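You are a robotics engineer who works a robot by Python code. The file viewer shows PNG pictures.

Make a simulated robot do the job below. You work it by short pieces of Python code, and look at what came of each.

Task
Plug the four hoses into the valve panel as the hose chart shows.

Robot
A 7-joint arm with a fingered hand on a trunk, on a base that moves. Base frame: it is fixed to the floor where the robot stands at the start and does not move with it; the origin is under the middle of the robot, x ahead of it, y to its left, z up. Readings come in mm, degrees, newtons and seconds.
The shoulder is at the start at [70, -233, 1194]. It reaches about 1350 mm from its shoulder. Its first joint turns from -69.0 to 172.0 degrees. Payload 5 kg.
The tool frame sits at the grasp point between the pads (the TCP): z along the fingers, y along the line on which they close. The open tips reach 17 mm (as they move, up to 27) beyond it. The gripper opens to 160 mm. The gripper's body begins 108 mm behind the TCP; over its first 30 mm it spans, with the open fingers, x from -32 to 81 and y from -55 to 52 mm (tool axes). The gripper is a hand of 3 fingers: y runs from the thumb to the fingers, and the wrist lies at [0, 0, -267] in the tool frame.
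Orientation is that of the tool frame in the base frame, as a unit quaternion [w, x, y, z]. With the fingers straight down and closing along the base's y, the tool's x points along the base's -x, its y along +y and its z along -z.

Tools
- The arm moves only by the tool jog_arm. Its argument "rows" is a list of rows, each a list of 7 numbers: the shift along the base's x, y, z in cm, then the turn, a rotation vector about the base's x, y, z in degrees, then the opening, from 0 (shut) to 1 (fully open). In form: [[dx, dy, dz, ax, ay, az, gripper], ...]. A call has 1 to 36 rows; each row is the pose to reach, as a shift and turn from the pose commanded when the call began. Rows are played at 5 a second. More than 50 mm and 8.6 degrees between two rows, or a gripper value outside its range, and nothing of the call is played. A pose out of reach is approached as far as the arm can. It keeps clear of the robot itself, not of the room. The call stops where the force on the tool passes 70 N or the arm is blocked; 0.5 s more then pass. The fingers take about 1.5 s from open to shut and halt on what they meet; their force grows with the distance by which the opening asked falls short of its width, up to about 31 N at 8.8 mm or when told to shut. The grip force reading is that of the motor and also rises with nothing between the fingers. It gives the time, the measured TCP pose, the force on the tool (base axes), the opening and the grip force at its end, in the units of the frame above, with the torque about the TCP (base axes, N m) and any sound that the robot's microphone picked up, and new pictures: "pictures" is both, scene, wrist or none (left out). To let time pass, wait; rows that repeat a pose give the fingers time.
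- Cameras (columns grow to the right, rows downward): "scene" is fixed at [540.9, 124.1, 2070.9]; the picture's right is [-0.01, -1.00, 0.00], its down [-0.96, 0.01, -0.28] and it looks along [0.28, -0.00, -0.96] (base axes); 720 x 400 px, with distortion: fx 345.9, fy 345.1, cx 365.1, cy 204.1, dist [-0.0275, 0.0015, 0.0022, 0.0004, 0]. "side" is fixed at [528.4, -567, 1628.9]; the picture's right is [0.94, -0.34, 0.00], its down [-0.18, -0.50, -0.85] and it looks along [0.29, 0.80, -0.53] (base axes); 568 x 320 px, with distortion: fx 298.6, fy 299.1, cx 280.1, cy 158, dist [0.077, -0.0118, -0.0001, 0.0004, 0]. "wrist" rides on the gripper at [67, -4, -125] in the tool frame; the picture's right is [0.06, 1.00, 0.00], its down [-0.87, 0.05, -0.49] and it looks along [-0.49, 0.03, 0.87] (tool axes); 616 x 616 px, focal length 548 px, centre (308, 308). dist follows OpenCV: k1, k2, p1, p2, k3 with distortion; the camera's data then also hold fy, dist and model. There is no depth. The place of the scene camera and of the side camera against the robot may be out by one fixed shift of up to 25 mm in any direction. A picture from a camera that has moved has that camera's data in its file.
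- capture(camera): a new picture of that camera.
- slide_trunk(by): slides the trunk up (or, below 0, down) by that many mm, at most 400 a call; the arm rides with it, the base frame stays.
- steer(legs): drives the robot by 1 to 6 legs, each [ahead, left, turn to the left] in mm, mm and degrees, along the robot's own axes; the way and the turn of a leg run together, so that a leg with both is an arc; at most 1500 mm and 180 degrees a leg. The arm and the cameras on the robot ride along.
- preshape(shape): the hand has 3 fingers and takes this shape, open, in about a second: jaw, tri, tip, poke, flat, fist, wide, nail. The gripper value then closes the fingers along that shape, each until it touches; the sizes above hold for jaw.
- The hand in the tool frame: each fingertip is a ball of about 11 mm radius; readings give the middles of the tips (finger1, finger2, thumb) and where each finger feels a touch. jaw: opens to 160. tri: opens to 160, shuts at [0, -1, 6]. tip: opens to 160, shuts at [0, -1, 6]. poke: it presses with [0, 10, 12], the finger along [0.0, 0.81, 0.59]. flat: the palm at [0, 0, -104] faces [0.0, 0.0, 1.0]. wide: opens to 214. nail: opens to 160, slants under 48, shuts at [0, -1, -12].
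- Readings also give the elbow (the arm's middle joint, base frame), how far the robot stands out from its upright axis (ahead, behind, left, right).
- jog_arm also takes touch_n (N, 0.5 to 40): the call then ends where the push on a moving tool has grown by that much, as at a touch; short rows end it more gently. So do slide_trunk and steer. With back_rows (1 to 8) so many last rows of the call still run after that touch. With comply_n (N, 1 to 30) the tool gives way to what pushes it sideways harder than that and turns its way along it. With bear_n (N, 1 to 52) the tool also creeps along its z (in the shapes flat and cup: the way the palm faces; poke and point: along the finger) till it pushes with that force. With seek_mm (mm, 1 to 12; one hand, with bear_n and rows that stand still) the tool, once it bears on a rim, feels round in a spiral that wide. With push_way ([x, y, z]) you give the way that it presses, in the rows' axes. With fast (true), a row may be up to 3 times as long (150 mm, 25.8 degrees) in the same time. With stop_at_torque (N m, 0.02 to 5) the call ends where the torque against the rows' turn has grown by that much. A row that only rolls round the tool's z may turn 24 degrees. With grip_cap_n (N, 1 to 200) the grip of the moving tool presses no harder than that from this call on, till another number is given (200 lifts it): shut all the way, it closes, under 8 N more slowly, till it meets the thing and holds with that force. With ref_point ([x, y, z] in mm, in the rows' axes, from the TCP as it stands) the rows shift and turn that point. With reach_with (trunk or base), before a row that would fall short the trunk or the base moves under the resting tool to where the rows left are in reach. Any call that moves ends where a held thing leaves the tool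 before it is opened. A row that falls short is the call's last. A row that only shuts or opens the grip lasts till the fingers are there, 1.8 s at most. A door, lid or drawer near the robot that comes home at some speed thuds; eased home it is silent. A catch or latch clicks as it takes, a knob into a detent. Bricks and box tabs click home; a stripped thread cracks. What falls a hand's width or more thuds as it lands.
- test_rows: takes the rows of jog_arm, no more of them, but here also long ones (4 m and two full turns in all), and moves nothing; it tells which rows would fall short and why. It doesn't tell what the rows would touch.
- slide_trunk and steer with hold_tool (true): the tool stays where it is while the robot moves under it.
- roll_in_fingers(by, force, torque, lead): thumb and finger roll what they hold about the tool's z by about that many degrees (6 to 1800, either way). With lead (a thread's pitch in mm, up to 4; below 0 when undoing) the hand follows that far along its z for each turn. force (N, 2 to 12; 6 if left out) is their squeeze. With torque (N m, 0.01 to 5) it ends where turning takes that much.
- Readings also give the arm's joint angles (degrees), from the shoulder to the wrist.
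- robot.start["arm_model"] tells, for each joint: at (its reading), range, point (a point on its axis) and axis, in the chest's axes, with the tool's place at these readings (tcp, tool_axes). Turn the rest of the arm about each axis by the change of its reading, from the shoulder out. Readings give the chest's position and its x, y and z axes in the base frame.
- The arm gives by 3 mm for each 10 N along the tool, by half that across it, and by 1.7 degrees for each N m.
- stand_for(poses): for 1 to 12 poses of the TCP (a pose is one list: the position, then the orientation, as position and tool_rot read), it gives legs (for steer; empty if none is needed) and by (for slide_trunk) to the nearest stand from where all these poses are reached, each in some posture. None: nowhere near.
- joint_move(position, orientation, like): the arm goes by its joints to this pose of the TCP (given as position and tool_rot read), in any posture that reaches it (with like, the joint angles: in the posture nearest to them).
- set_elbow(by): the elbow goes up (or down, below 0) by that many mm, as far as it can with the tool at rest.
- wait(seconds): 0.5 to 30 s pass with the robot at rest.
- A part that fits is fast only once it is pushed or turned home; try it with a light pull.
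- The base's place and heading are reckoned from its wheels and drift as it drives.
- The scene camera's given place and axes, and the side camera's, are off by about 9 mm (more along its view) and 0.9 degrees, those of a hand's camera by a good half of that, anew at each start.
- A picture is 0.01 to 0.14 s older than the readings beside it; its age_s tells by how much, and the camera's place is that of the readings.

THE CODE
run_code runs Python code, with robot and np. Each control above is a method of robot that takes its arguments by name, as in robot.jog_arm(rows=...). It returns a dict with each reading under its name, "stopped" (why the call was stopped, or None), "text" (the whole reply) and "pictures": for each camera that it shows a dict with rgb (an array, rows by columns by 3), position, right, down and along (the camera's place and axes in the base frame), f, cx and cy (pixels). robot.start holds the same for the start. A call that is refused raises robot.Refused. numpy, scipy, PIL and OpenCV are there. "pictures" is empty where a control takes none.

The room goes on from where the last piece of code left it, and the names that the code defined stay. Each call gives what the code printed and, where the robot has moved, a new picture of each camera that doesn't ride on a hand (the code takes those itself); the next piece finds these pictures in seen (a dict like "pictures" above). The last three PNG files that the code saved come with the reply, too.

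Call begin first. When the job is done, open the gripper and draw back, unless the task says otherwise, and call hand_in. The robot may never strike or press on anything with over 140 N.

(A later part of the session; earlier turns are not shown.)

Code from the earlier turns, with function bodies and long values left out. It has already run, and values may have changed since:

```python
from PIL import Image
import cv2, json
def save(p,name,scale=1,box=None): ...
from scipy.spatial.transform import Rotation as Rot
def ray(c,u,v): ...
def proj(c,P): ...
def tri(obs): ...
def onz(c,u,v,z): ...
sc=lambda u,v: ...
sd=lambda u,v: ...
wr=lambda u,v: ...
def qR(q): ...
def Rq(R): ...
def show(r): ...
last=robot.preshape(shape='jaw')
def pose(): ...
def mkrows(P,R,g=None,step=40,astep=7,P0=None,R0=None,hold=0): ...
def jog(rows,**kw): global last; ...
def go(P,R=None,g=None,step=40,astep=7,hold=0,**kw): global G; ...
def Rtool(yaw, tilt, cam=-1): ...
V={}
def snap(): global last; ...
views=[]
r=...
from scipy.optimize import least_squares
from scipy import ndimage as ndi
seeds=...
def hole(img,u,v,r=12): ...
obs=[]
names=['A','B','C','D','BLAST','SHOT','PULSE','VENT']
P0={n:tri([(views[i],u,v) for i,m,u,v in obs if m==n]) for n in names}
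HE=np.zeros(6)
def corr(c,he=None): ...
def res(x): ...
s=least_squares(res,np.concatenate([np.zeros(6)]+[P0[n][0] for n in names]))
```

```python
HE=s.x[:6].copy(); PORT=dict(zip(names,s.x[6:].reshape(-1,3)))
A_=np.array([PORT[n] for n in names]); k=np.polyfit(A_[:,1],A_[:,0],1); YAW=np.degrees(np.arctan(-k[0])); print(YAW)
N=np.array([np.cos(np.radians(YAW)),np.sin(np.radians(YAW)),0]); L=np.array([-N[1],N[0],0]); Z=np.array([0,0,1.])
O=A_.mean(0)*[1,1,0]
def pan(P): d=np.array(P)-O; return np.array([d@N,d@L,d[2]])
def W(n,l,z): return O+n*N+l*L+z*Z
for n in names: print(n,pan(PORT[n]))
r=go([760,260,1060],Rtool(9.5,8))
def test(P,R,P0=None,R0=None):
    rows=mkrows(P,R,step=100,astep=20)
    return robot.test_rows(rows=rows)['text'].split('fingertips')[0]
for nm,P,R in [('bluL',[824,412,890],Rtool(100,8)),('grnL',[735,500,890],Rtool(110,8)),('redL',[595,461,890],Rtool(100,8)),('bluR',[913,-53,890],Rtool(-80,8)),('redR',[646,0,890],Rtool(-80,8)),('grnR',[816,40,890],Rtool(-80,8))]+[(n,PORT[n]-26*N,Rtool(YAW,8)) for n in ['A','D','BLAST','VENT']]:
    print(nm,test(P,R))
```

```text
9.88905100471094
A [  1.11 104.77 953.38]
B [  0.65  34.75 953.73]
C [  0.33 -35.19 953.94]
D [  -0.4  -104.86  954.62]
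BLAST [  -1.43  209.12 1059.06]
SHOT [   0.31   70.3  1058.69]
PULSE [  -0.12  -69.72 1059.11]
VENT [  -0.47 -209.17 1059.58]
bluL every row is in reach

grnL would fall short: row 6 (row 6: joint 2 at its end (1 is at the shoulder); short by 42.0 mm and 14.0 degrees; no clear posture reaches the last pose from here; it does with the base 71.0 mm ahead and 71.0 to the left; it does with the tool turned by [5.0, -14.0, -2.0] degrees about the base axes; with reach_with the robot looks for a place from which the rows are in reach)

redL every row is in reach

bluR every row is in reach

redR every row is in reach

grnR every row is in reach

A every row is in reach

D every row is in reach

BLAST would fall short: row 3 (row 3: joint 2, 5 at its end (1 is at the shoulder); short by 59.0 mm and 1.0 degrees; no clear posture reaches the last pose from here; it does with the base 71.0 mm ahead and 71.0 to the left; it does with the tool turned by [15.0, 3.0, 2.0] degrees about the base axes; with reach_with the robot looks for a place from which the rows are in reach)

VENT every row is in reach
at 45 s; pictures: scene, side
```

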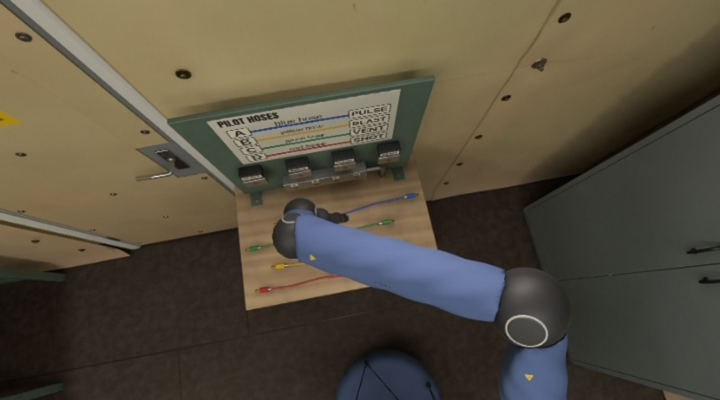

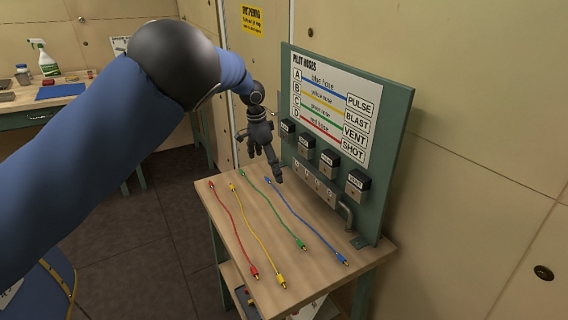

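```python
AM=robot.start['arm_model']
at=np.array(AM['at']); rng=np.array(AM['range']); pts=np.array(AM['point']); axs=np.array(AM['axis']); axs/=np.linalg.norm(axs,axis=1)[:,None]
T0=np.array(AM['tool_axes']).T
def rod(a,t):
    K=np.array([[0,-a[2],a[1]],[a[2],0,-a[0]],[-a[1],a[0],0]]); return np.eye(3)+np.sin(t)*K+(1-np.cos(t))*K@K
def fk(q):
    R=np.eye(3);t=np.zeros(3);J=[]
    for i in range(7):
        J.append(R@pts[i]+t)
        Ri=rod(axs[i],np.radians(q[i]-at[i])); t=t+R@(pts[i]-Ri@pts[i]); R=R@Ri
    return R@np.array(AM['tcp'])+t,R@T0,J
p,R_,J=fk(last['joint angles']); print(p+last['chest position'],last['position'],last['chest position'])
def ik(P,R,chest,q0=(130,10,-120,100,-50,20,90)):
    mid=rng.mean(1);half=(rng[:,1]-rng[:,0])/2
    Rm=R.as_matrix()
    def f(q):
        p,Rr,J=fk(q)
        return np.concatenate([(p+chest-P),(Rr-Rm).ravel()*200,3*((q-mid)/half)**5])
    s=least_squares(f,np.array(q0,float),bounds=(rng[:,0],rng[:,1]),max_nfev=60)
    return s.x,np.linalg.norm(s.fun[:12]),np.min(np.minimum(s.x-rng[:,0],rng[:,1]-s.x))
PS=[('bluL',[824,412,890],Rtool(100,8)),('grnL',[735,500,890],Rtool(110,8)),('redL',[595,461,890],Rtool(100,8)),('bluR',[913,-53,890],Rtool(-80,8)),('redR',[646,0,890],Rtool(-80,8)),('mid',[650,250,890],Rtool(-130,8)),('mid2',[650,250,890],Rtool(170,8))]+[(n,PORT[n]-26*N,Rtool(YAW,8)) for n in ['A','D','BLAST','VENT']]
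import time;t0=time.time()
for ch in [(4,0,1193),(4,250,1193),(60,350,1193),(60,350,1300),(60,450,1300),(100,450,1400)]:
    print(ch,[(n,)+tuple(int(round(x)) for x in ik(np.array(P,float),R,np.array(ch))[1:]) for n,P,R in PS])
print(time.time()-t0)
```

```text
[ 756.85  265.38 1065.88] [758.4, 261.6, 1060.6] [5.5, 0.5, 1193.0]
(4, 0, 1193) [('bluL', 0, 0), ('grnL', 23, 0), ('redL', 0, 4), ('bluR', 0, 13), ('redR', 4, 0), ('mid', 153, 0), ('mid2', 0, 19), ('A', 0, 3), ('D', 0, 19), ('BLAST', 37, 0), ('VENT', 0, 18)]
(4, 250, 1193) [('bluL', 0, 22), ('grnL', 0, 22), ('redL', 0, 26), ('bluR', 0, 12), ('redR', 0, 13), ('mid', 163, 0), ('mid2', 0, 21), ('A', 0, 20), ('D', 0, 18), ('BLAST', 0, 19), ('VENT', 0, 15)]
(60, 350, 1193) [('bluL', 0, 23), ('grnL', 0, 24), ('redL', 0, 20), ('bluR', 0, 11), ('redR', 0, 10), ('mid', 172, 0), ('mid2', 0, 19), ('A', 0, 20), ('D', 0, 17), ('BLAST', 0, 20), ('VENT', 0, 13)]
(60, 350, 1300) [('bluL', 0, 23), ('grnL', 0, 24), ('redL', 0, 23), ('bluR', 0, 13), ('redR', 0, 11), ('mid', 166, 0), ('mid2', 0, 19), ('A', 0, 20), ('D', 0, 18), ('BLAST', 0, 21), ('VENT', 0, 15)]
(60, 450, 1300) [('bluL', 0, 22), ('grnL', 0, 23), ('redL', 0, 17), ('bluR', 0, 13), ('redR', 0, 9), ('mid', 136, 0), ('mid2', 0, 17), ('A', 0, 19), ('D', 0, 17), ('BLAST', 0, 20), ('VENT', 0, 14)]
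(100, 450, 1400) [('bluL', 0, 22), ('grnL', 0, 23), ('redL', 0, 17), ('bluR', 0, 15), ('redR', 0, 12), ('mid', 128, 0), ('mid2', 0, 18), ('A', 0, 20), ('D', 0, 19), ('BLAST', 0, 20), ('VENT', 0, 16)]
5.000282049179077
at 45 s; pictures: none, as the robot has not moved
```

```python
r=go([680,20,1120],Rtool(9.5,15))
last=robot.steer(legs=[[30,280,0]]); print(last['text'])
```

```text
time: 50.2
position: [712.8, 300.9, 1121.4]
tool_rot: [0.127, -0.081, 0.989, 0.009]
force: [0.6, 0.3, 0.1]
wrist_torque: [-0.01, -0.01, 0.01]
grip_width: 160.0
grasp_force: 0.0
shape: jaw
fingertips: [[14.5, 91.4, 7.4], [-14.9, 91.1, 6.4], [-0.1, -92.4, 5.2]]
joint angles: [137.9, 19.3, -114.6, 116.0, -62.5, 22.4, 86.5]
elbow: [474.2, -106.7, 1584.5]
trunk travel left (down, up): [-585.0, 355.0]
robot x, y, heading: [33.3, 282.2, -0.1]
stands out: [713.0, 280.0, 280.0, 476.0]
chest position: [37.3, 281.1, 1194.1]
chest axes: [[1.0, -0.0028, -0.004], [0.0029, 1.0, 0.0019], [0.004, -0.0019, 1.0]]
at 50 s; pictures: scene, side
```

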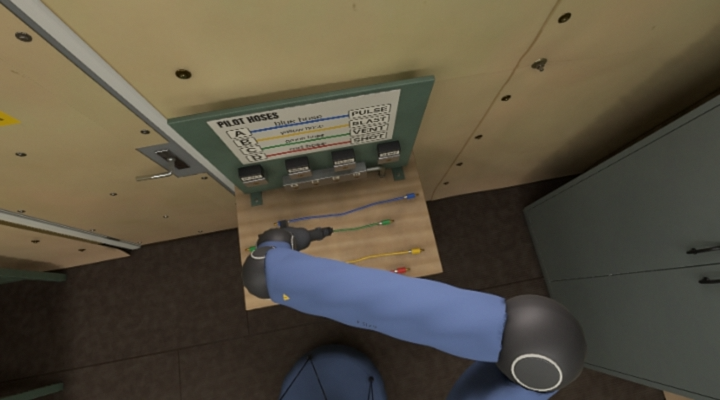

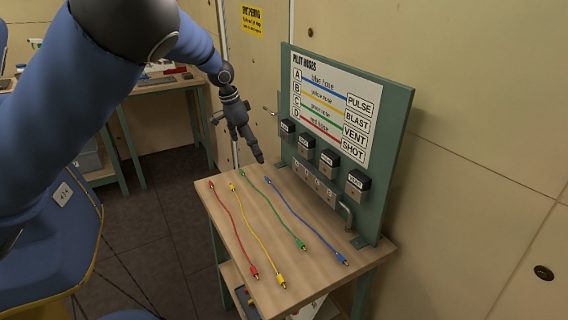

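```python
def rollz(R,a): return R*Rot.from_euler('z',a,degrees=True)
views2=[]
for P,R in [(W(-110,0,1000),Rtool(YAW,10)),(W(-90,140,1050),Rtool(YAW,20)),(W(-90,-140,1050),Rtool(YAW,20)),
            (W(-110,-40,1030),Rtool(YAW+30,25)),(W(-110,40,1030),Rtool(YAW-30,25)),
            (W(-160,0,1080),rollz(Rtool(YAW,50),50)),(W(-160,0,1080),rollz(Rtool(YAW,50),0)),(W(-160,0,1080),rollz(Rtool(YAW,50),-50)),(W(-160,0,1080),rollz(Rtool(YAW,55),-100))]:
    r=go(P,R); views2.append(snap()); print(last['joint angles'])
r=go(W(-200,50,1080),Rtool(YAW,10))
def mark(c,pts,col=(255,0,0)):
    im=c['rgb'].copy(); cc=corr(c)
    for P in pts:
        u,v=proj(cc,P)
        if abs(u)<2000 and abs(v)<2000: cv2.drawMarker(im,(int(round(u)),int(round(v))),col,cv2.MARKER_CROSS,9,1)
    return im
ims=[mark(v,PORT.values()) for v in views2]
save(np.vstack([np.hstack(ims[i:i+3]) for i in (0,3,6)]),'a.png',0.8)
```

```text
[127.6, 22.1, -124.4, 106.3, -59.2, 18.2, 71.6]
  off by [-0.35  1.46  3.1 ] 0.4 deg
[129.7, 12.3, -117.9, 105.5, -58.9, 12.7, 83.0]
  off by [-1.24 -3.4   0.9 ] 0.5 deg
[131.3, 36.5, -125.6, 108.5, -60.1, 10.3, 60.0]
  off by [ 2.04  1.62 -1.5 ] 0.5 deg
[128.5, 36.7, -123.2, 114.0, -49.1, 8.9, 38.2]
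[128.0, 15.1, -118.5, 110.4, -70.7, 5.3, 110.6]
[130.9, 31.9, -117.2, 134.5, -63.2, -28.5, 139.2]
[132.4, 31.3, -119.3, 134.5, -61.0, -28.4, 89.3]
[133.5, 30.5, -120.7, 134.7, -59.8, -28.3, 39.7]
[134.3, 29.1, -123.6, 136.6, -58.5, -35.4, -7.7]
at 77 s; pictures: scene, side, a.png
```

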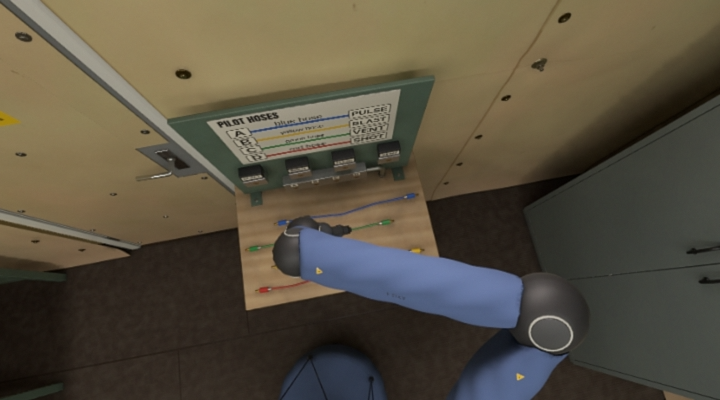

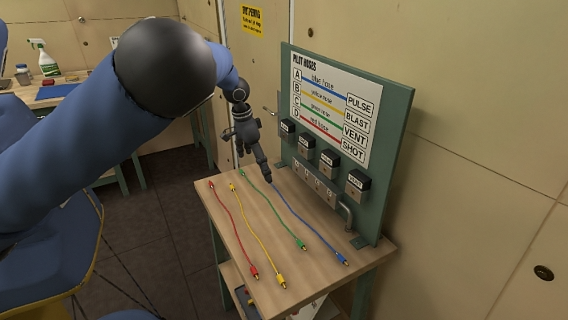

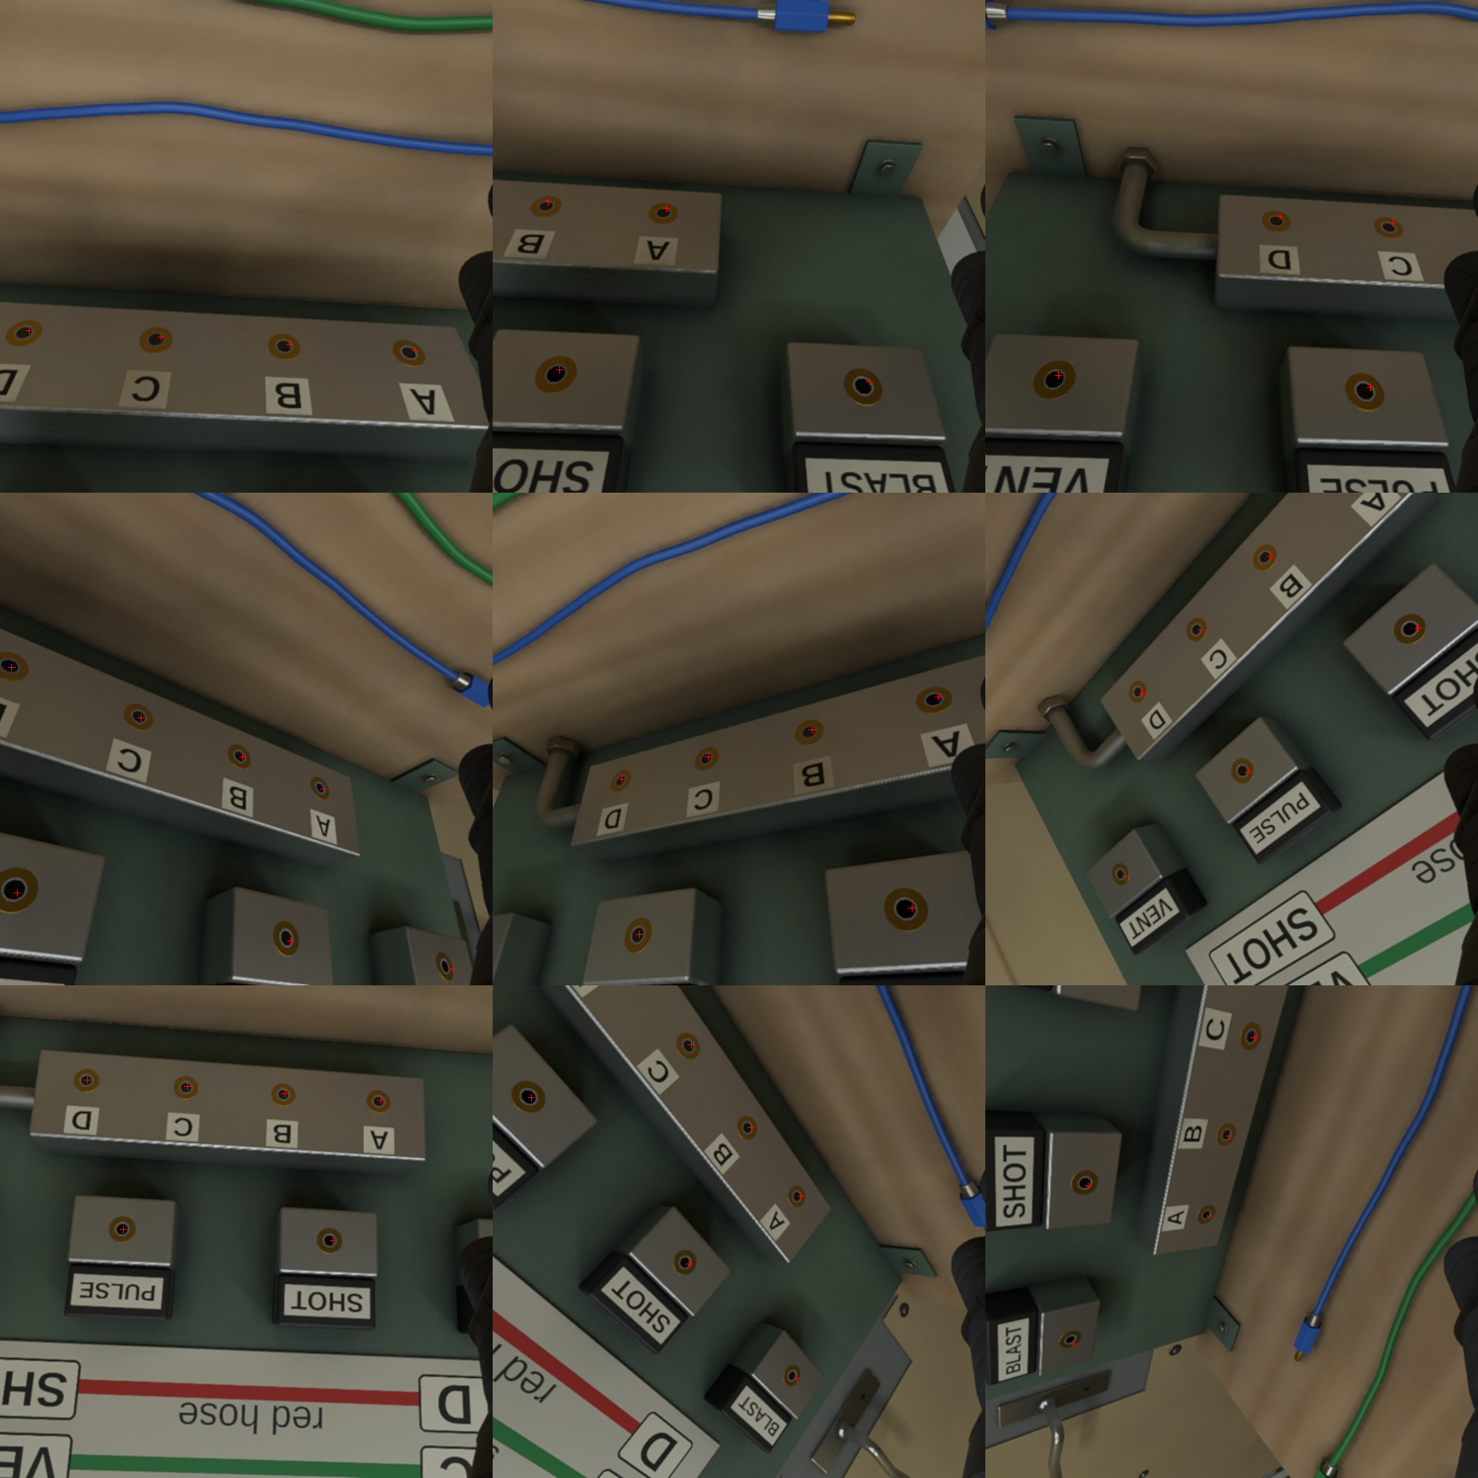

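```python
def findhole(img,u,v,r=16):
    if not(r+10<u<616-r-11 and r+10<v<616-r-11): return None
    g=ndi.gaussian_filter(img.astype(float).mean(2),2)
    u0,v0=int(round(u)),int(round(v)); p=g[v0-9:v0+10,u0-9:u0+10]
    j,i=np.unravel_index(p.argmin(),p.shape)
    return hole(img,u0-9+i,v0-9+j,r)
obs2=[]
for i,v in enumerate(views2):
    for n in names:
        u=proj(corr(v),PORT[n]); h=findhole(v['rgb'],*u)
        if h and h[2]<420 and np.hypot(h[0]-u[0],h[1]-u[1])<11: obs2.append((i,n,h[0],h[1]))
print(len(obs2))
LAT=dict(A=105,B=35,C=-35,D=-105,BLAST=210,SHOT=70,PULSE=-70,VENT=-210)
def ports(p,dz,sc=1):
    R=Rot.from_euler('zyx',[p[3],p[4],p[5]],degrees=True)
    return {n:p[:3]+R.apply([0,LAT[n]*sc,dz if len(n)>1 else 0]) for n in names}
def res(x,freef):
    he=x[:7].copy()
    Q1=ports(x[7:13],x[19],x[20]);Q2=ports(x[13:19],x[19],x[20])
    c1=[corr(v,he) for v in views];c2=[corr(v,he) for v in views2]
    return np.concatenate([proj(c1[i],Q1[n])-[u,v] for i,n,u,v in obs]+[proj(c2[i],Q2[n])-[u,v] for i,n,u,v in obs2]+[he[:3]/4,he[3:6]/0.4,[he[6]/freef]])
x0=np.concatenate([HE[:6],[0],[*O[:2],954,YAW,0,0]*2,[105,1]])
for ff in (2,0.001):
    s=least_squares(res,x0,args=(ff,),loss='soft_l1')
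    print(s.x[:7],s.x[7:13],s.x[13:19],s.x[19],s.x[20]*70,np.sqrt(np.mean(s.fun**2)))
    print(np.sqrt(np.diag(np.linalg.inv(s.jac.T@s.jac)))[:7])
for (i,n,u,v),e in zip(obs2,s.fun[2*len(obs):-7].reshape(-1,2)): print(i,n,e,end='; ')
```

```text
45
[ 3.91 -1.2   7.09 -0.38  0.77 -0.21  0.63] [927.37 237.69 953.14   9.95  -0.26  -0.07] [929.77 235.82 952.99   9.5   -0.1   -0.14] 104.95628831468713 69.8592747328036 1.3684163446686444
[0.53 0.53 1.24 0.09 0.1  0.07 0.46]
[ 3.86 -1.12  8.76 -0.36  0.8  -0.22  0.  ] [927.27 237.73 953.2    9.95  -0.22  -0.09] [929.74 235.84 952.96   9.53  -0.02  -0.16] 104.88688855852509 69.86044430620633 1.3695767411572672
[0.53 0.53 0.34 0.09 0.1  0.07 0.  ]
0 A [1.17 0.04]; 0 B [2.02 0.06]; 0 C [2.62 0.21]; 0 D [2.8  0.08]; 1 A [-0.14 -2.4 ]; 1 B [-0.49 -2.73]; 1 BLAST [-0.41 -1.8 ]; 1 SHOT [-0.17 -2.2 ]; 2 C [-0.38 -2.79]; 2 D [-0.33 -3.03]; 2 PULSE [-0.68 -3.2 ]; 2 VENT [-0.25 -3.04]; 3 A [-2.24  2.07]; 3 B [-2.48  2.55]; 3 C [-2.78  3.35]; 3 SHOT [-2.95  3.21]; 4 A [1.43 0.19]; 4 B [ 0.91 -0.16]; 4 C [ 0.49 -0.46]; 4 D [-0.14 -0.75]; 4 SHOT [1.36 1.05]; 4 PULSE [0.11 0.24]; 5 B [3.8  0.45]; 5 C [3.54 0.72]; 5 D [3.14 0.84]; 5 SHOT [4.99 0.92]; 5 PULSE [4.04 1.11]; 5 VENT [3.53 1.17]; 6 A [-1.69 -0.37]; 6 B [-1.71 -0.33]; 6 C [-1.78 -0.21]; 6 D [-2.14 -0.27]; 6 SHOT [-1.61 -0.04]; 6 PULSE [-1.56  0.33]; 7 A [ 0.19 -0.48]; 7 B [ 0.27 -0.43]; 7 C [ 0.05 -0.54]; 7 BLAST [ 0.01 -0.83]; 7 SHOT [0.23 0.08]; 7 PULSE [-0.41  0.4 ]; 8 A [0.42 0.52]; 8 B [0.25 0.97]; 8 C [0.16 1.19]; 8 BLAST [0.7  0.28]; 8 SHOT [0.32 1.41];
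at 77 s; pictures: none, as the robot has not moved
```

```python
HE=s.x[:6].copy(); PORT=ports(s.x[13:19],105,1.0); YAW=9.55
N=np.array([np.cos(np.radians(YAW)),np.sin(np.radians(YAW)),0]); L=np.array([-N[1],N[0],0]); O=s.x[13:16]*[1,1,0]
print(pan([824,412,880]))
r=go([790,370,1000],Rtool(55,0)); b1=snap()
r=go([805,370,960],Rtool(100,0),g=0.28); b2=snap()
r=go([815,410,950],Rtool(100,0)); b3=snap()
show(last); print(last['fingertips'])
def tips(): 
    P,R=pose(); return [P+R.apply(t) for t in last['fingertips']]
im=mark(b3,tips())
cc=corr(b3)
for t in tips():
    u,v=proj(cc,t); d=(t-cc['position'])@cc['along']; cv2.circle(im,(int(round(u)),int(round(v))),int(round(11/d*548.4)),(255,255,0),1)
save(b1,'a.png',1.5);save(b2,'b.png',1.5);save(im,'c.png',1.5)
```

```text
[-75.05 191.26 880.  ]
{'stopped': None, 'time': 82.7, 'position': [815.7, 408.6, 949.7], 'force': [0.5, 0.4, -0.2], 'wrist_torque': [0.01, -0.02, 0.02], 'grip_width': 43.0, 'grasp_force': 0.1, 'joint angles': [123.8, 0.6, -126.7, 90.4, -53.7, 33.0, -10.6]}
[[15.1, 33.2, 5.8], [-15.0, 32.6, 5.6], [0.3, -34.2, 5.3]]
at 83 s; pictures: scene, side, a.png, b.png, c.png
```

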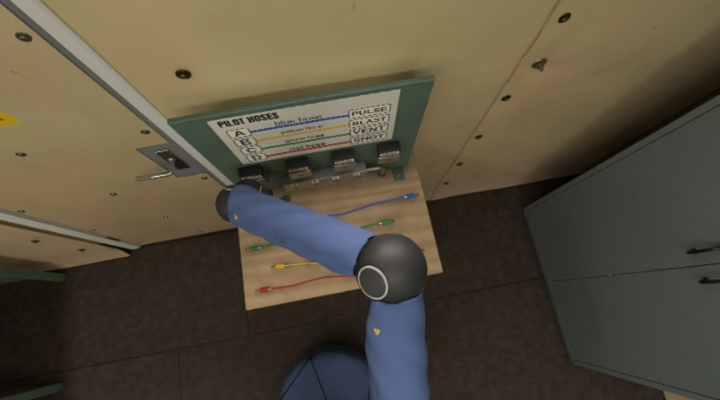

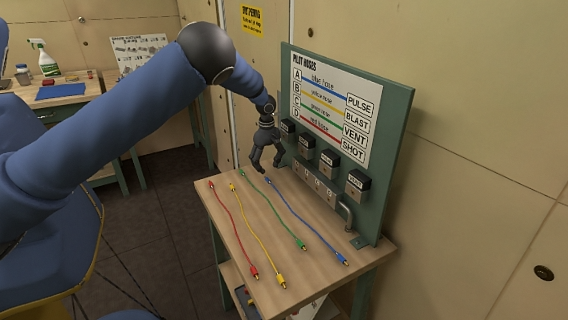

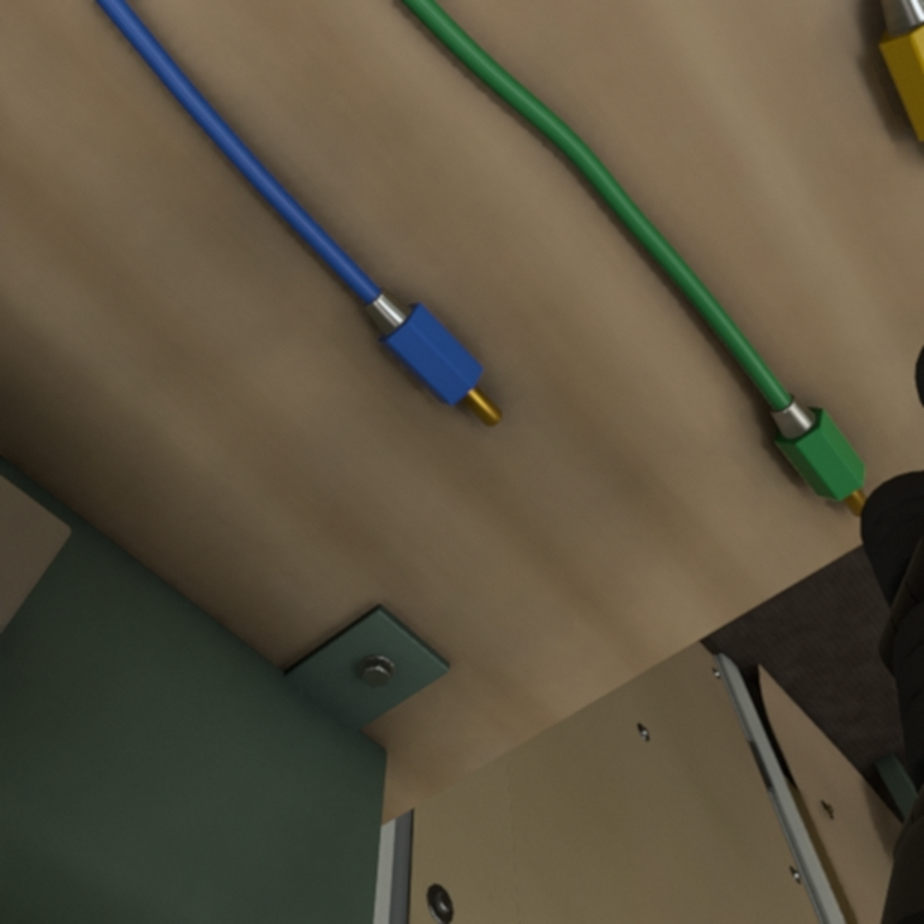

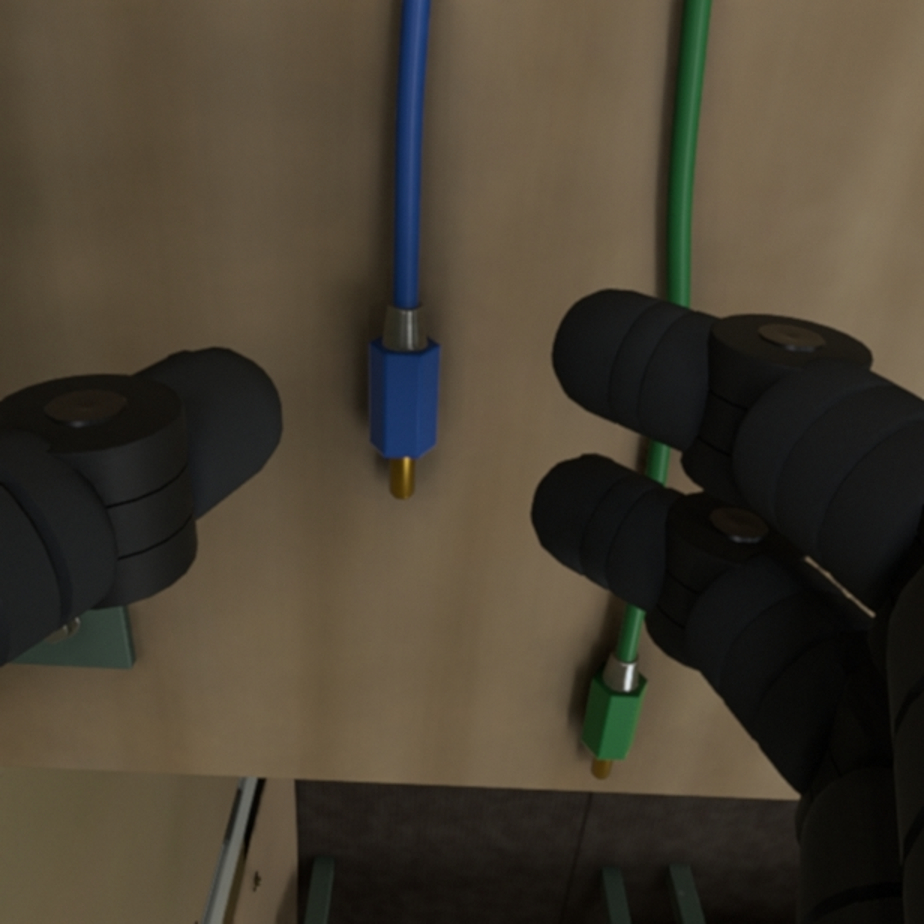

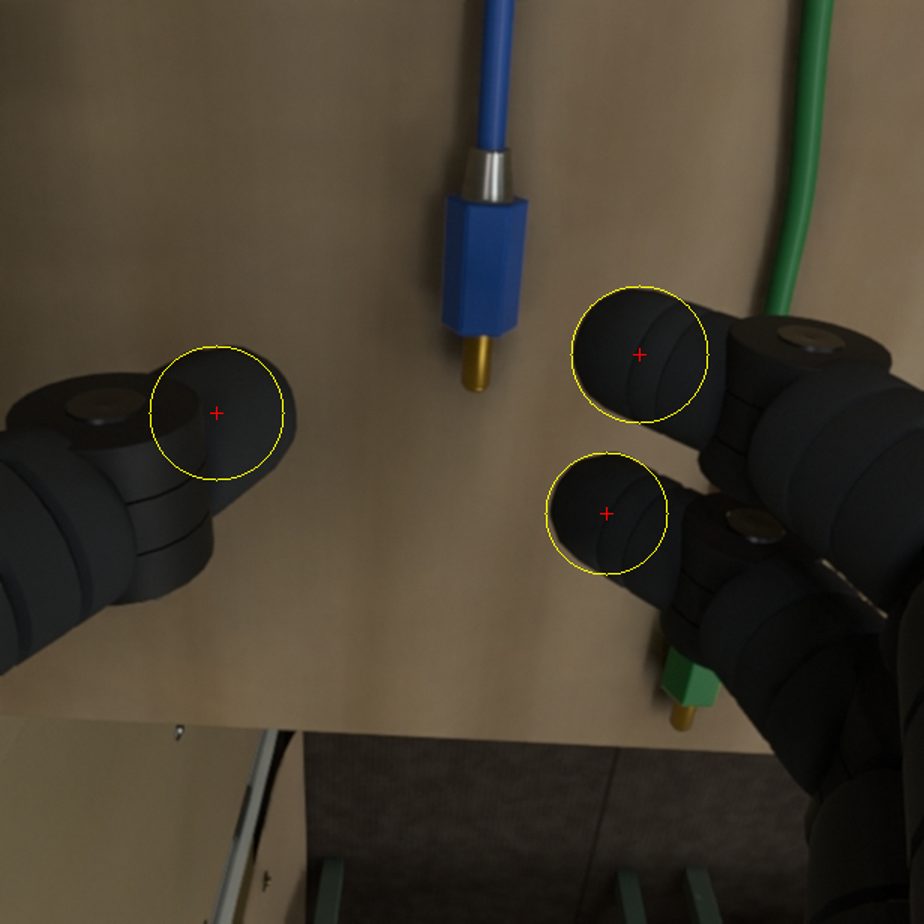

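```python
def projs(c,P):
    q=np.asarray(P,float)-c['position']; z=q@c['along']
    return np.stack([c['cx']+c['f']*(q@c['right'])/z,c['cy']+c['f']*(q@c['down'])/z],-1)
DIM=np.array([32,11,17,3.5,12,6.5,4.5])  # body len, corner r, pin len, pin r, ferrule len, r1, r2
def plugR(x): return Rot.from_euler('ZYX',[x[3],-x[4],x[5]],degrees=True)   # yaw, pitch(up +), roll
def samples(c,x,dim):
    """model edge samples, as functions of dims: list of (kind,params) -> local points and tangents"""
    Rm=plugR(x).as_matrix(); o=Rm.T@(c['position']-x[:3]); Lb,Rc,Lp,rp,Lf,r1,r2=dim
    S=[] # (part, a(t along), angle, radial scale, tangent kind)
    vis=[ (o[1]*np.cos(a)+o[2]*np.sin(a))>Rc*np.cos(np.pi/6) for a in np.radians(30+60*np.arange(6))]
    for k in range(6):
        a=np.radians(60*k); v0,v1=vis[k-1],vis[k]
        if v0!=v1:
            for t in np.linspace(.08,.92,12): S.append((0,t,np.cos(a),np.sin(a),1,0,0))
        b=a+np.pi/3
        for e,fv in ((0,o[0]<0),(1,o[0]>Lb)):
            if vis[k]!=fv or (vis[k] and fv and False):
                for t in (.2,.4,.6,.8):
                    S.append((0,e,(1-t)*np.cos(a)+t*np.cos(b),(1-t)*np.sin(a)+t*np.sin(b),0,np.cos(b)-np.cos(a),np.sin(b)-np.sin(a)))
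    a0=np.arctan2(o[2],o[1])
    for sg in (1,-1):
        a=a0+sg*np.pi/2
        for t in np.linspace(.1,.8,8): S.append((1,t,np.cos(a),np.sin(a),1,0,0))
        for t in np.linspace(.3,.8,4): S.append((2,t,np.cos(a),np.sin(a),1,0,0))
    for d in (-.5,-.17,.17,.5):
        a=a0+d+(np.pi if o[0]>Lb+Lp else 0); S.append((3,1,np.cos(a),np.sin(a),0,-np.sin(a),np.cos(a)))
        a=a0+d+(np.pi if o[0]<-Lf and False else 0); S.append((2,1,np.cos(a),np.sin(a),0,-np.sin(a),np.cos(a)))
    return np.array(S)
def local(S,dim):
    Lb,Rc,Lp,rp,Lf,r1,r2=dim; p,t=S[:,0],S[:,1]
    X=np.select([p==0,p==1,p==2,p==3],[t*Lb,Lb+t*Lp,-t*Lf,Lb+Lp+0*t-0.6])
    r=np.select([p==0,p==1,p==2,p==3],[Rc+0*t,rp+0*t,r1+(r2-r1)*t,rp*0.75+0*t])
    return np.stack([X,r*S[:,2],r*S[:,3]],1)
def hiddenby(o,Pl,dim):
    Lb,Rc,Lp,rp,Lf,r1,r2=dim; h=np.zeros(len(Pl),bool); d=o-Pl; d/=np.linalg.norm(d,axis=1)[:,None]
    nr=np.radians(30+60*np.arange(6))
    for s_ in np.arange(1,45,1.):
        Q=Pl+d*s_; rr=np.hypot(Q[:,1],Q[:,2])
        hx=np.max(Q[:,1:2]*np.cos(nr)+Q[:,2:3]*np.sin(nr),1)
        h|=(Q[:,0]>.2)&(Q[:,0]<Lb-.2)&(hx<Rc*.866-.3)
        h|=(Q[:,0]<0)&(Q[:,0]>-Lf+.3)&(rr<r1+(r2-r1)*(-Q[:,0]/Lf)-.5)
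        h|=(Q[:,0]>Lb)&(Q[:,0]<Lb+Lp-1)&(rr<rp-.5)
    return h
def feat(img):
    f=cv2.cvtColor(img,cv2.COLOR_RGB2LAB).astype(np.float32); f[...,0]*=0.55
    return cv2.GaussianBlur(f,(0,0),0.7)
def match(c,x,dim,rad,dark=True):
    if 'feat' not in c: c['feat']=feat(c['rgb'])
    F=c['feat']; S=samples(c,x,dim); R=plugR(x); Pl=local(S,dim)
    k=~hiddenby(R.inv().apply(c['position']-x[:3]),Pl,dim); S=S[k];Pl=Pl[k]
    U=projs(c,x[:3]+R.apply(Pl)); T=projs(c,x[:3]+R.apply(Pl+0.5*S[:,4:7]))-U; T/=np.linalg.norm(T,axis=1)[:,None]; Nn=np.stack([-T[:,1],T[:,0]],1)
    ts=np.arange(-rad-1,rad+1.01,.25); out=[]
    for i in range(len(S)):
        if not(3<U[i,0]<612 and 3<U[i,1]<612): continue
        pr=0
        for w_ in (-1,0,1):
            Q=U[i]+ts[:,None]*Nn[i]+w_*T[i]
            pr=pr+np.stack([ndi.map_coordinates(F[...,j],[Q[:,1],Q[:,0]],order=1,mode='nearest') for j in range(3)],1)/3
        g=np.linalg.norm(pr[8:]-pr[:-8],axis=1); tt=ts[4:-4]
        j=np.argmax(g*np.exp(-.5*(tt/rad/1.2)**2))
        if g[j]<5: continue
        if dark:
            bad=False
            for sg in (-4,4):
                q=U[i]+(tt[j]+sg)*Nn[i]; px=c['rgb'][int(np.clip(round(q[1]),0,615)),int(np.clip(round(q[0]),0,615))].astype(int)
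                if S[i,0]!=2 and px.max()-px.min()<14 and px.max()<75 and px[2]>=px[0]-1: bad=True
            if bad: continue
        out.append((i,U[i]+tt[j]*Nn[i]))
    idx=[i for i,_ in out]
    return S[idx],np.array([q for _,q in out]).reshape(-1,2),Nn[idx]
def fitplug(cams,x,prior=None,freedim=False,rads=(10,6,4,3,2.5),dark=True):
    dim=DIM.copy(); x=np.array(x,float)
    for rad in rads:
        M=[match(c,x,dim,rad,dark) for c in cams]
        def f(y):
            d=y[6:] if freedim else dim; R=plugR(y); o=[]
            for c,(S,Q,Nn) in zip(cams,M):
                if len(S): o.append(((projs(c,y[:3]+R.apply(local(S,d)))-Q)*Nn).sum(1))
            if prior is not None: o.append((y[:6]-prior[0])/prior[1])
            return np.concatenate(o)
        s=least_squares(f,np.concatenate([x,dim]) if freedim else x,loss='cauchy',f_scale=max(.7,rad/4))
        x=s.x[:6]
        if freedim: dim=s.x[6:]
    info=dict(n=len(s.fun),med=round(float(np.median(abs(s.fun))),2),sd=np.sqrt(np.diag(np.linalg.pinv(s.jac.T@s.jac))),dim=dim,M=M)
    return x,info
def drawplug(c,x,dim=None,half=70,sc=5,extra=(),M=None):
    dim=DIM if dim is None else dim
    R=plugR(x); ctr=projs(c,x[:3]+R.apply([dim[0]*.6,0,0])); u0,v0=(np.round(ctr).astype(int)-half)
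    im=np.array(Image.fromarray(c['rgb']).crop((u0,v0,u0+2*half,v0+2*half)).resize((2*half*sc,)*2,Image.BICUBIC))
    im=(255*(im/255.)**0.7).astype(np.uint8)
    S=samples(c,x,dim); Pl=local(S,dim); Pl=Pl[~hiddenby(R.inv().apply(c['position']-x[:3]),Pl,dim)]
    tp=lambda q:(int(round((q[0]-u0+.5)*sc-.5)),int(round((q[1]-v0+.5)*sc-.5)))
    for q in projs(c,x[:3]+R.apply(Pl)): cv2.circle(im,tp(q),2,(255,255,255),-1)
    for P in extra: cv2.drawMarker(im,tp(projs(c,P)),(255,0,255),cv2.MARKER_CROSS,14,1)
    return im
cs=[corr(b) for b in (b1,b2,b3)]
tip,e=tri([(cs[0],495/1.5,420/1.5),(cs[1],402/1.5,492/1.5),(cs[2],476/1.5,386/1.5)]); print(tip,e)
fe,e=tri([(cs[0],372/1.5,299/1.5),(cs[1],406/1.5,305/1.5),(cs[2],491/1.5,150/1.5)]); print(fe,e,np.linalg.norm(tip-fe))
d=(tip-fe)/np.linalg.norm(tip-fe); x0=[*(fe+d*12),np.degrees(np.arctan2(d[1],d[0])),0,0]
x,info=fitplug(cs,x0,freedim=True); print(x,{k:v for k,v in info.items() if k!='M'})
save(np.hstack([drawplug(c,x,info['dim'],sc=3,half=90) for c in cs]),'a.png')
```

```text
[801.43 423.37 889.03] [1.17 1.46 0.53]
[811.76 371.19 891.11] [0.95 1.57 0.67] 53.23952416595091
[809.45 383.81 886.29 100.79  -0.22  17.35] {'n': 169, 'med': 0.49, 'sd': array([   0.07,    0.25,    0.44,    0.25,    1.75,    1.28,    0.29,    0.08, 1512.43,    0.37,    0.39,    0.32,    0.28]), 'dim': array([  26.35,    8.57, -607.18,    2.25,   11.46,    1.46,    1.27])}
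at 83 s; pictures: a.png
```

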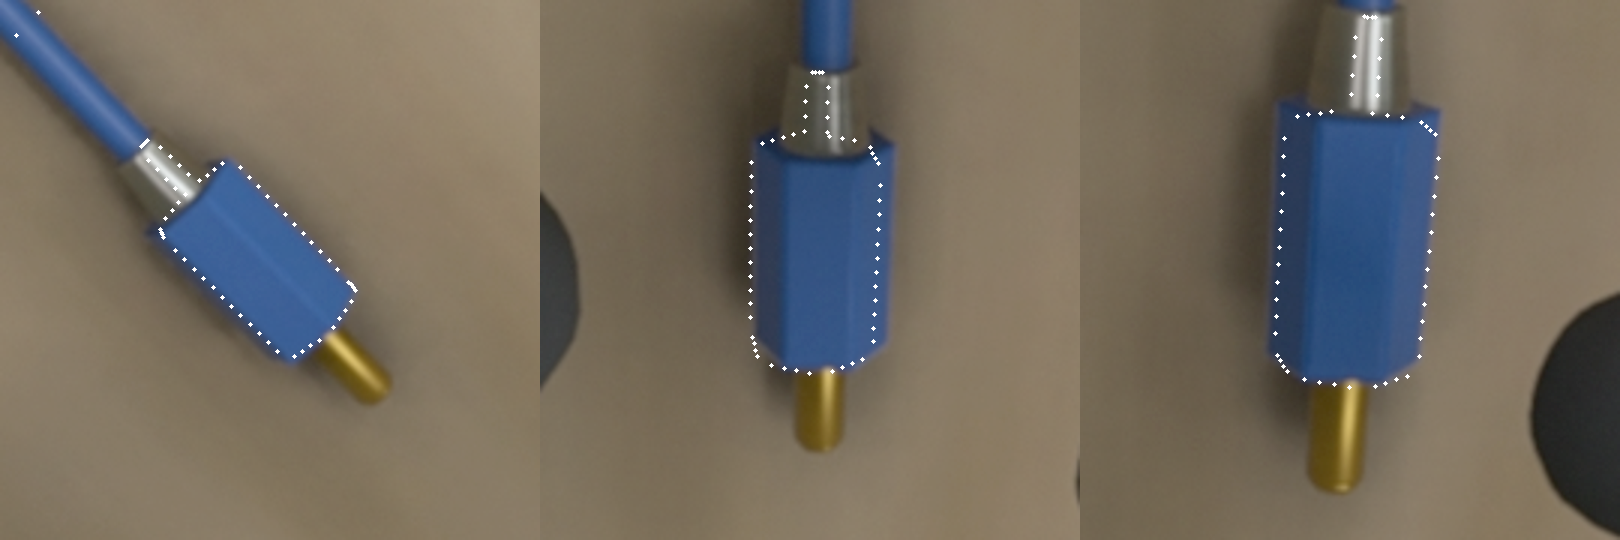

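```python
def feat(img):
    f=cv2.GaussianBlur(img.astype(np.float32),(0,0),0.7)
    s_=f.sum(2,keepdims=True)+25
    ch=(f-f.mean(2,keepdims=True))/s_*150
    return ch.astype(np.float32)
def match(c,x,dim,rad,dark=True):
    F=c.setdefault('feat2',None)
    if F is None: F=c['feat2']=feat(c['rgb'])
    S=samples(c,x,dim); S=S[~((S[:,0]==2)&(S[:,4]==1))]; R=plugR(x); Pl=local(S,dim)
    o=R.inv().apply(c['position']-x[:3])
    k=~hiddenby(o,Pl,dim)
    U=projs(c,x[:3]+R.apply(Pl))
    # drop body rim points that lie in front of / behind ferrule or pin in the picture
    ax=projs(c,x[:3]+R.apply([[-dim[4],0,0],[dim[0]+dim[2],0,0]])); a=(ax[1]-ax[0])/np.linalg.norm(ax[1]-ax[0]); scl=c['f']/np.linalg.norm(c['position']-x[:3])
    off=abs((U-ax[0])@[-a[1],a[0]])/scl
    k&=~((S[:,0]==0)&(S[:,1]==0)&(off<dim[5]+.7)&(o[0]<0))
    S=S[k];Pl=Pl[k];U=U[k]
    T=projs(c,x[:3]+R.apply(Pl+0.5*S[:,4:7]))-U; T/=np.linalg.norm(T,axis=1)[:,None]; Nn=np.stack([-T[:,1],T[:,0]],1)
    ts=np.arange(-rad-1,rad+1.01,.25); out=[]
    for i in range(len(S)):
        if not(3<U[i,0]<612 and 3<U[i,1]<612): continue
        pr=0
        for w_ in (-1,0,1):
            Q=U[i]+ts[:,None]*Nn[i]+w_*T[i]
            pr=pr+np.stack([ndi.map_coordinates(F[...,j],[Q[:,1],Q[:,0]],order=1,mode='nearest') for j in range(3)],1)/3
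        g=np.linalg.norm(pr[8:]-pr[:-8],axis=1); tt=ts[4:-4]
        j=np.argmax(g*np.exp(-.5*(tt/rad/1.2)**2))
        if g[j]<4: continue
        if dark and S[i,0]!=2:
            bad=False
            for sg in (-4,4):
                q=U[i]+(tt[j]+sg)*Nn[i]; px=c['rgb'][int(np.clip(round(q[1]),0,615)),int(np.clip(round(q[0]),0,615))].astype(int)
                if px.max()-px.min()<14 and px.max()<75 and px[2]>=px[0]-2: bad=True
            if bad: continue
        out.append((i,U[i]+tt[j]*Nn[i]))
    idx=[i for i,_ in out]
    return S[idx],np.array([q for _,q in out]).reshape(-1,2),Nn[idx]
def shifted(c,t): d=dict(c); d['position']=c['position']+t; return d
def fitplug(cams,x,prior=None,freedim=False,rads=(10,6,4,3,2.5),dark=True):
    dim=DIM.copy(); x=np.array(x,float); nc=len(cams); T=np.zeros((nc,3))
    for c in cams: 
        if c.get('feat2') is None: c['feat2']=feat(c['rgb'])
    for rad in rads:
        M=[match(shifted(c,t),x,dim,rad,dark) for c,t in zip(cams,T)]
        def f(y):
            d=y[6:13]; R=plugR(y); o=[]; TT=y[13:].reshape(-1,3)
            for c,t,(S,Q,Nn) in zip(cams,TT,M):
                if len(S): o.append(((projs(c,y[:3]-t+R.apply(local(S,d)))-Q)*Nn).sum(1))
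            e=np.concatenate(o); fs=max(.7,rad/4); e=np.sign(e)*fs*np.sqrt(np.log1p((e/fs)**2))
            o=[e,TT.ravel()/(0.7 if nc>1 else .01),(d-DIM)/(np.array([2,1,2,.5,2,.1,.1]) if freedim else .005)]
            if prior is not None: o.append((y[:6]-prior[0])/prior[1])
            return np.concatenate(o)
        s=least_squares(f,np.concatenate([x,dim,T.ravel()]),method='lm')
        x=s.x[:6]; dim=s.x[6:13]; T=s.x[13:].reshape(-1,3)
    n=sum(len(m[0]) for m in M)
    return x,dict(n=n,med=round(float(np.median(abs(s.fun[:n]))),2),sd=np.sqrt(np.diag(np.linalg.pinv(s.jac.T@s.jac)))[:6],dim=dim,T=T)
DIM=np.array([28,9.3,16,3,11,5.5,4.3])
x0=[809.5,382.5,886,100.8,0,0]
x,info=fitplug(cs,x0,freedim=True,prior=(np.array(x0),np.array([9,9,9,9,.5,1]))); print(x,info)
save(np.hstack([drawplug(shifted(c,t),x,info['dim'],sc=4,half=65) for c,t in zip(cs,info['T'])]),'a.png')
```

```text
[809.78 381.67 887.8  100.99   0.09   0.41] {'n': 185, 'med': 0.24, 'sd': array([0.42, 0.74, 2.1 , 0.18, 0.45, 0.91]), 'dim': array([27.63,  8.51, 16.23,  3.03, 10.62,  5.5 ,  4.3 ]), 'T': array([[-0.4 , -0.7 , -0.12],
       [ 1.01,  0.71,  0.09],
       [-0.61,  0.  ,  0.02]])}
at 83 s; pictures: a.png
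```

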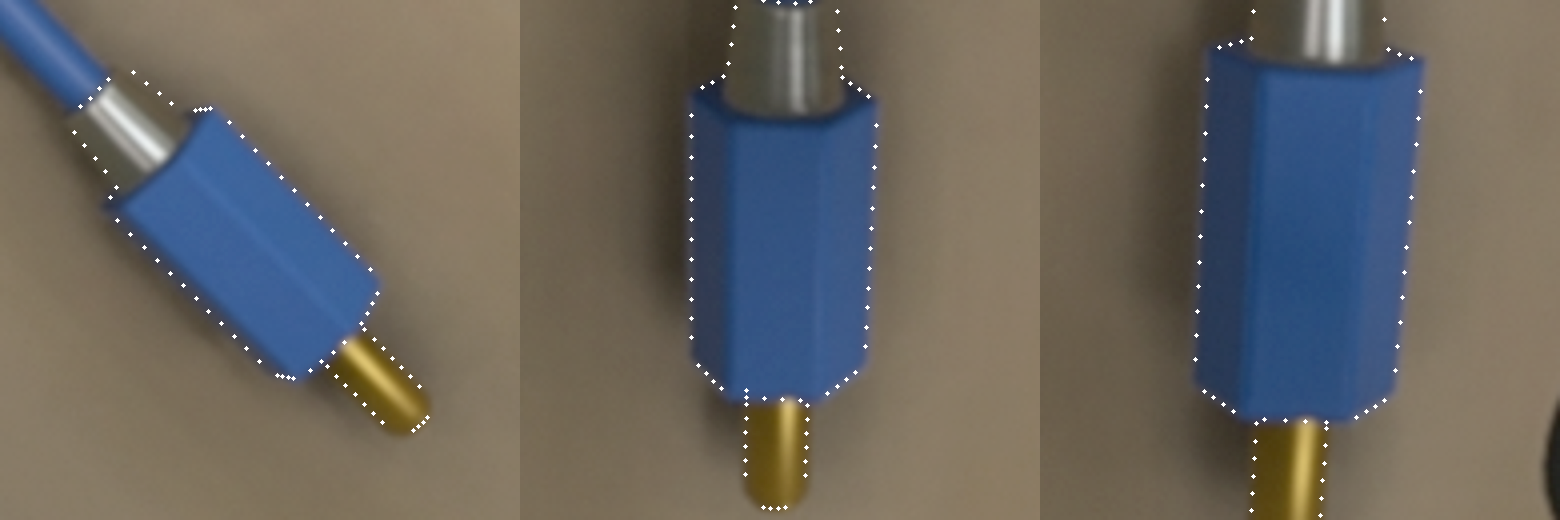

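```python
DIM=np.array([27.9,8.62,16.3,3.05,10.7,5.5,4.3])
def go2(P,R=None,g=None,n=2,tol=0.5,**kw):
    R=pose()[1] if R is None else R
    r=go(P,R,g,**kw)
    for i in range(n):
        p,q=pose()
        if r['stopped'] or (np.linalg.norm(p-P)<tol and (q*R.inv()).magnitude()<np.radians(.35)): break
        r=go(P,R,hold=1)
    return r
last=robot.preshape(shape='nail')
xp=x.copy(); xp[2]=886.5
def grasp_pose(xp,s=5.5,tilt=5,h=0):
    R=Rtool(xp[3],tilt); d=np.array([np.cos(np.radians(xp[3])),np.sin(np.radians(xp[3])),0])
    c=np.array([xp[0],xp[1],ZT+12.5+h])+d*s
    return c-R.apply([0,-1,-12]),R
ZT=879
P,R=grasp_pose(xp,h=30)
r=go(pose()[0],R,g=0.19,hold=2)
r=go2(P,R); c=snap(); print(last['fingertips'],last['grip_width'])
cc=corr(c); x1,info=fitplug([cc],xp,prior=(xp,np.array([9,9,9,9,.3,1]))); print(x1,info)
save(c,'a.png',1.5); save(drawplug(cc,x1,half=100,sc=4),'b.png')
```

```text
[[15.1, 26.5, -12.2], [-14.8, 26.0, -12.2], [1.1, -27.4, -12.9]] 29.5
[810.1  381.92 886.29 101.23   0.17   0.42] {'n': 58, 'med': 0.23, 'sd': array([0.11, 0.32, 0.54, 0.23, 0.27, 0.96]), 'dim': array([27.9 ,  8.62, 16.3 ,  3.05, 10.7 ,  5.5 ,  4.3 ]), 'T': array([[-0., -0.,  0.]])}
at 88 s; pictures: scene, side, a.png, b.png
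```

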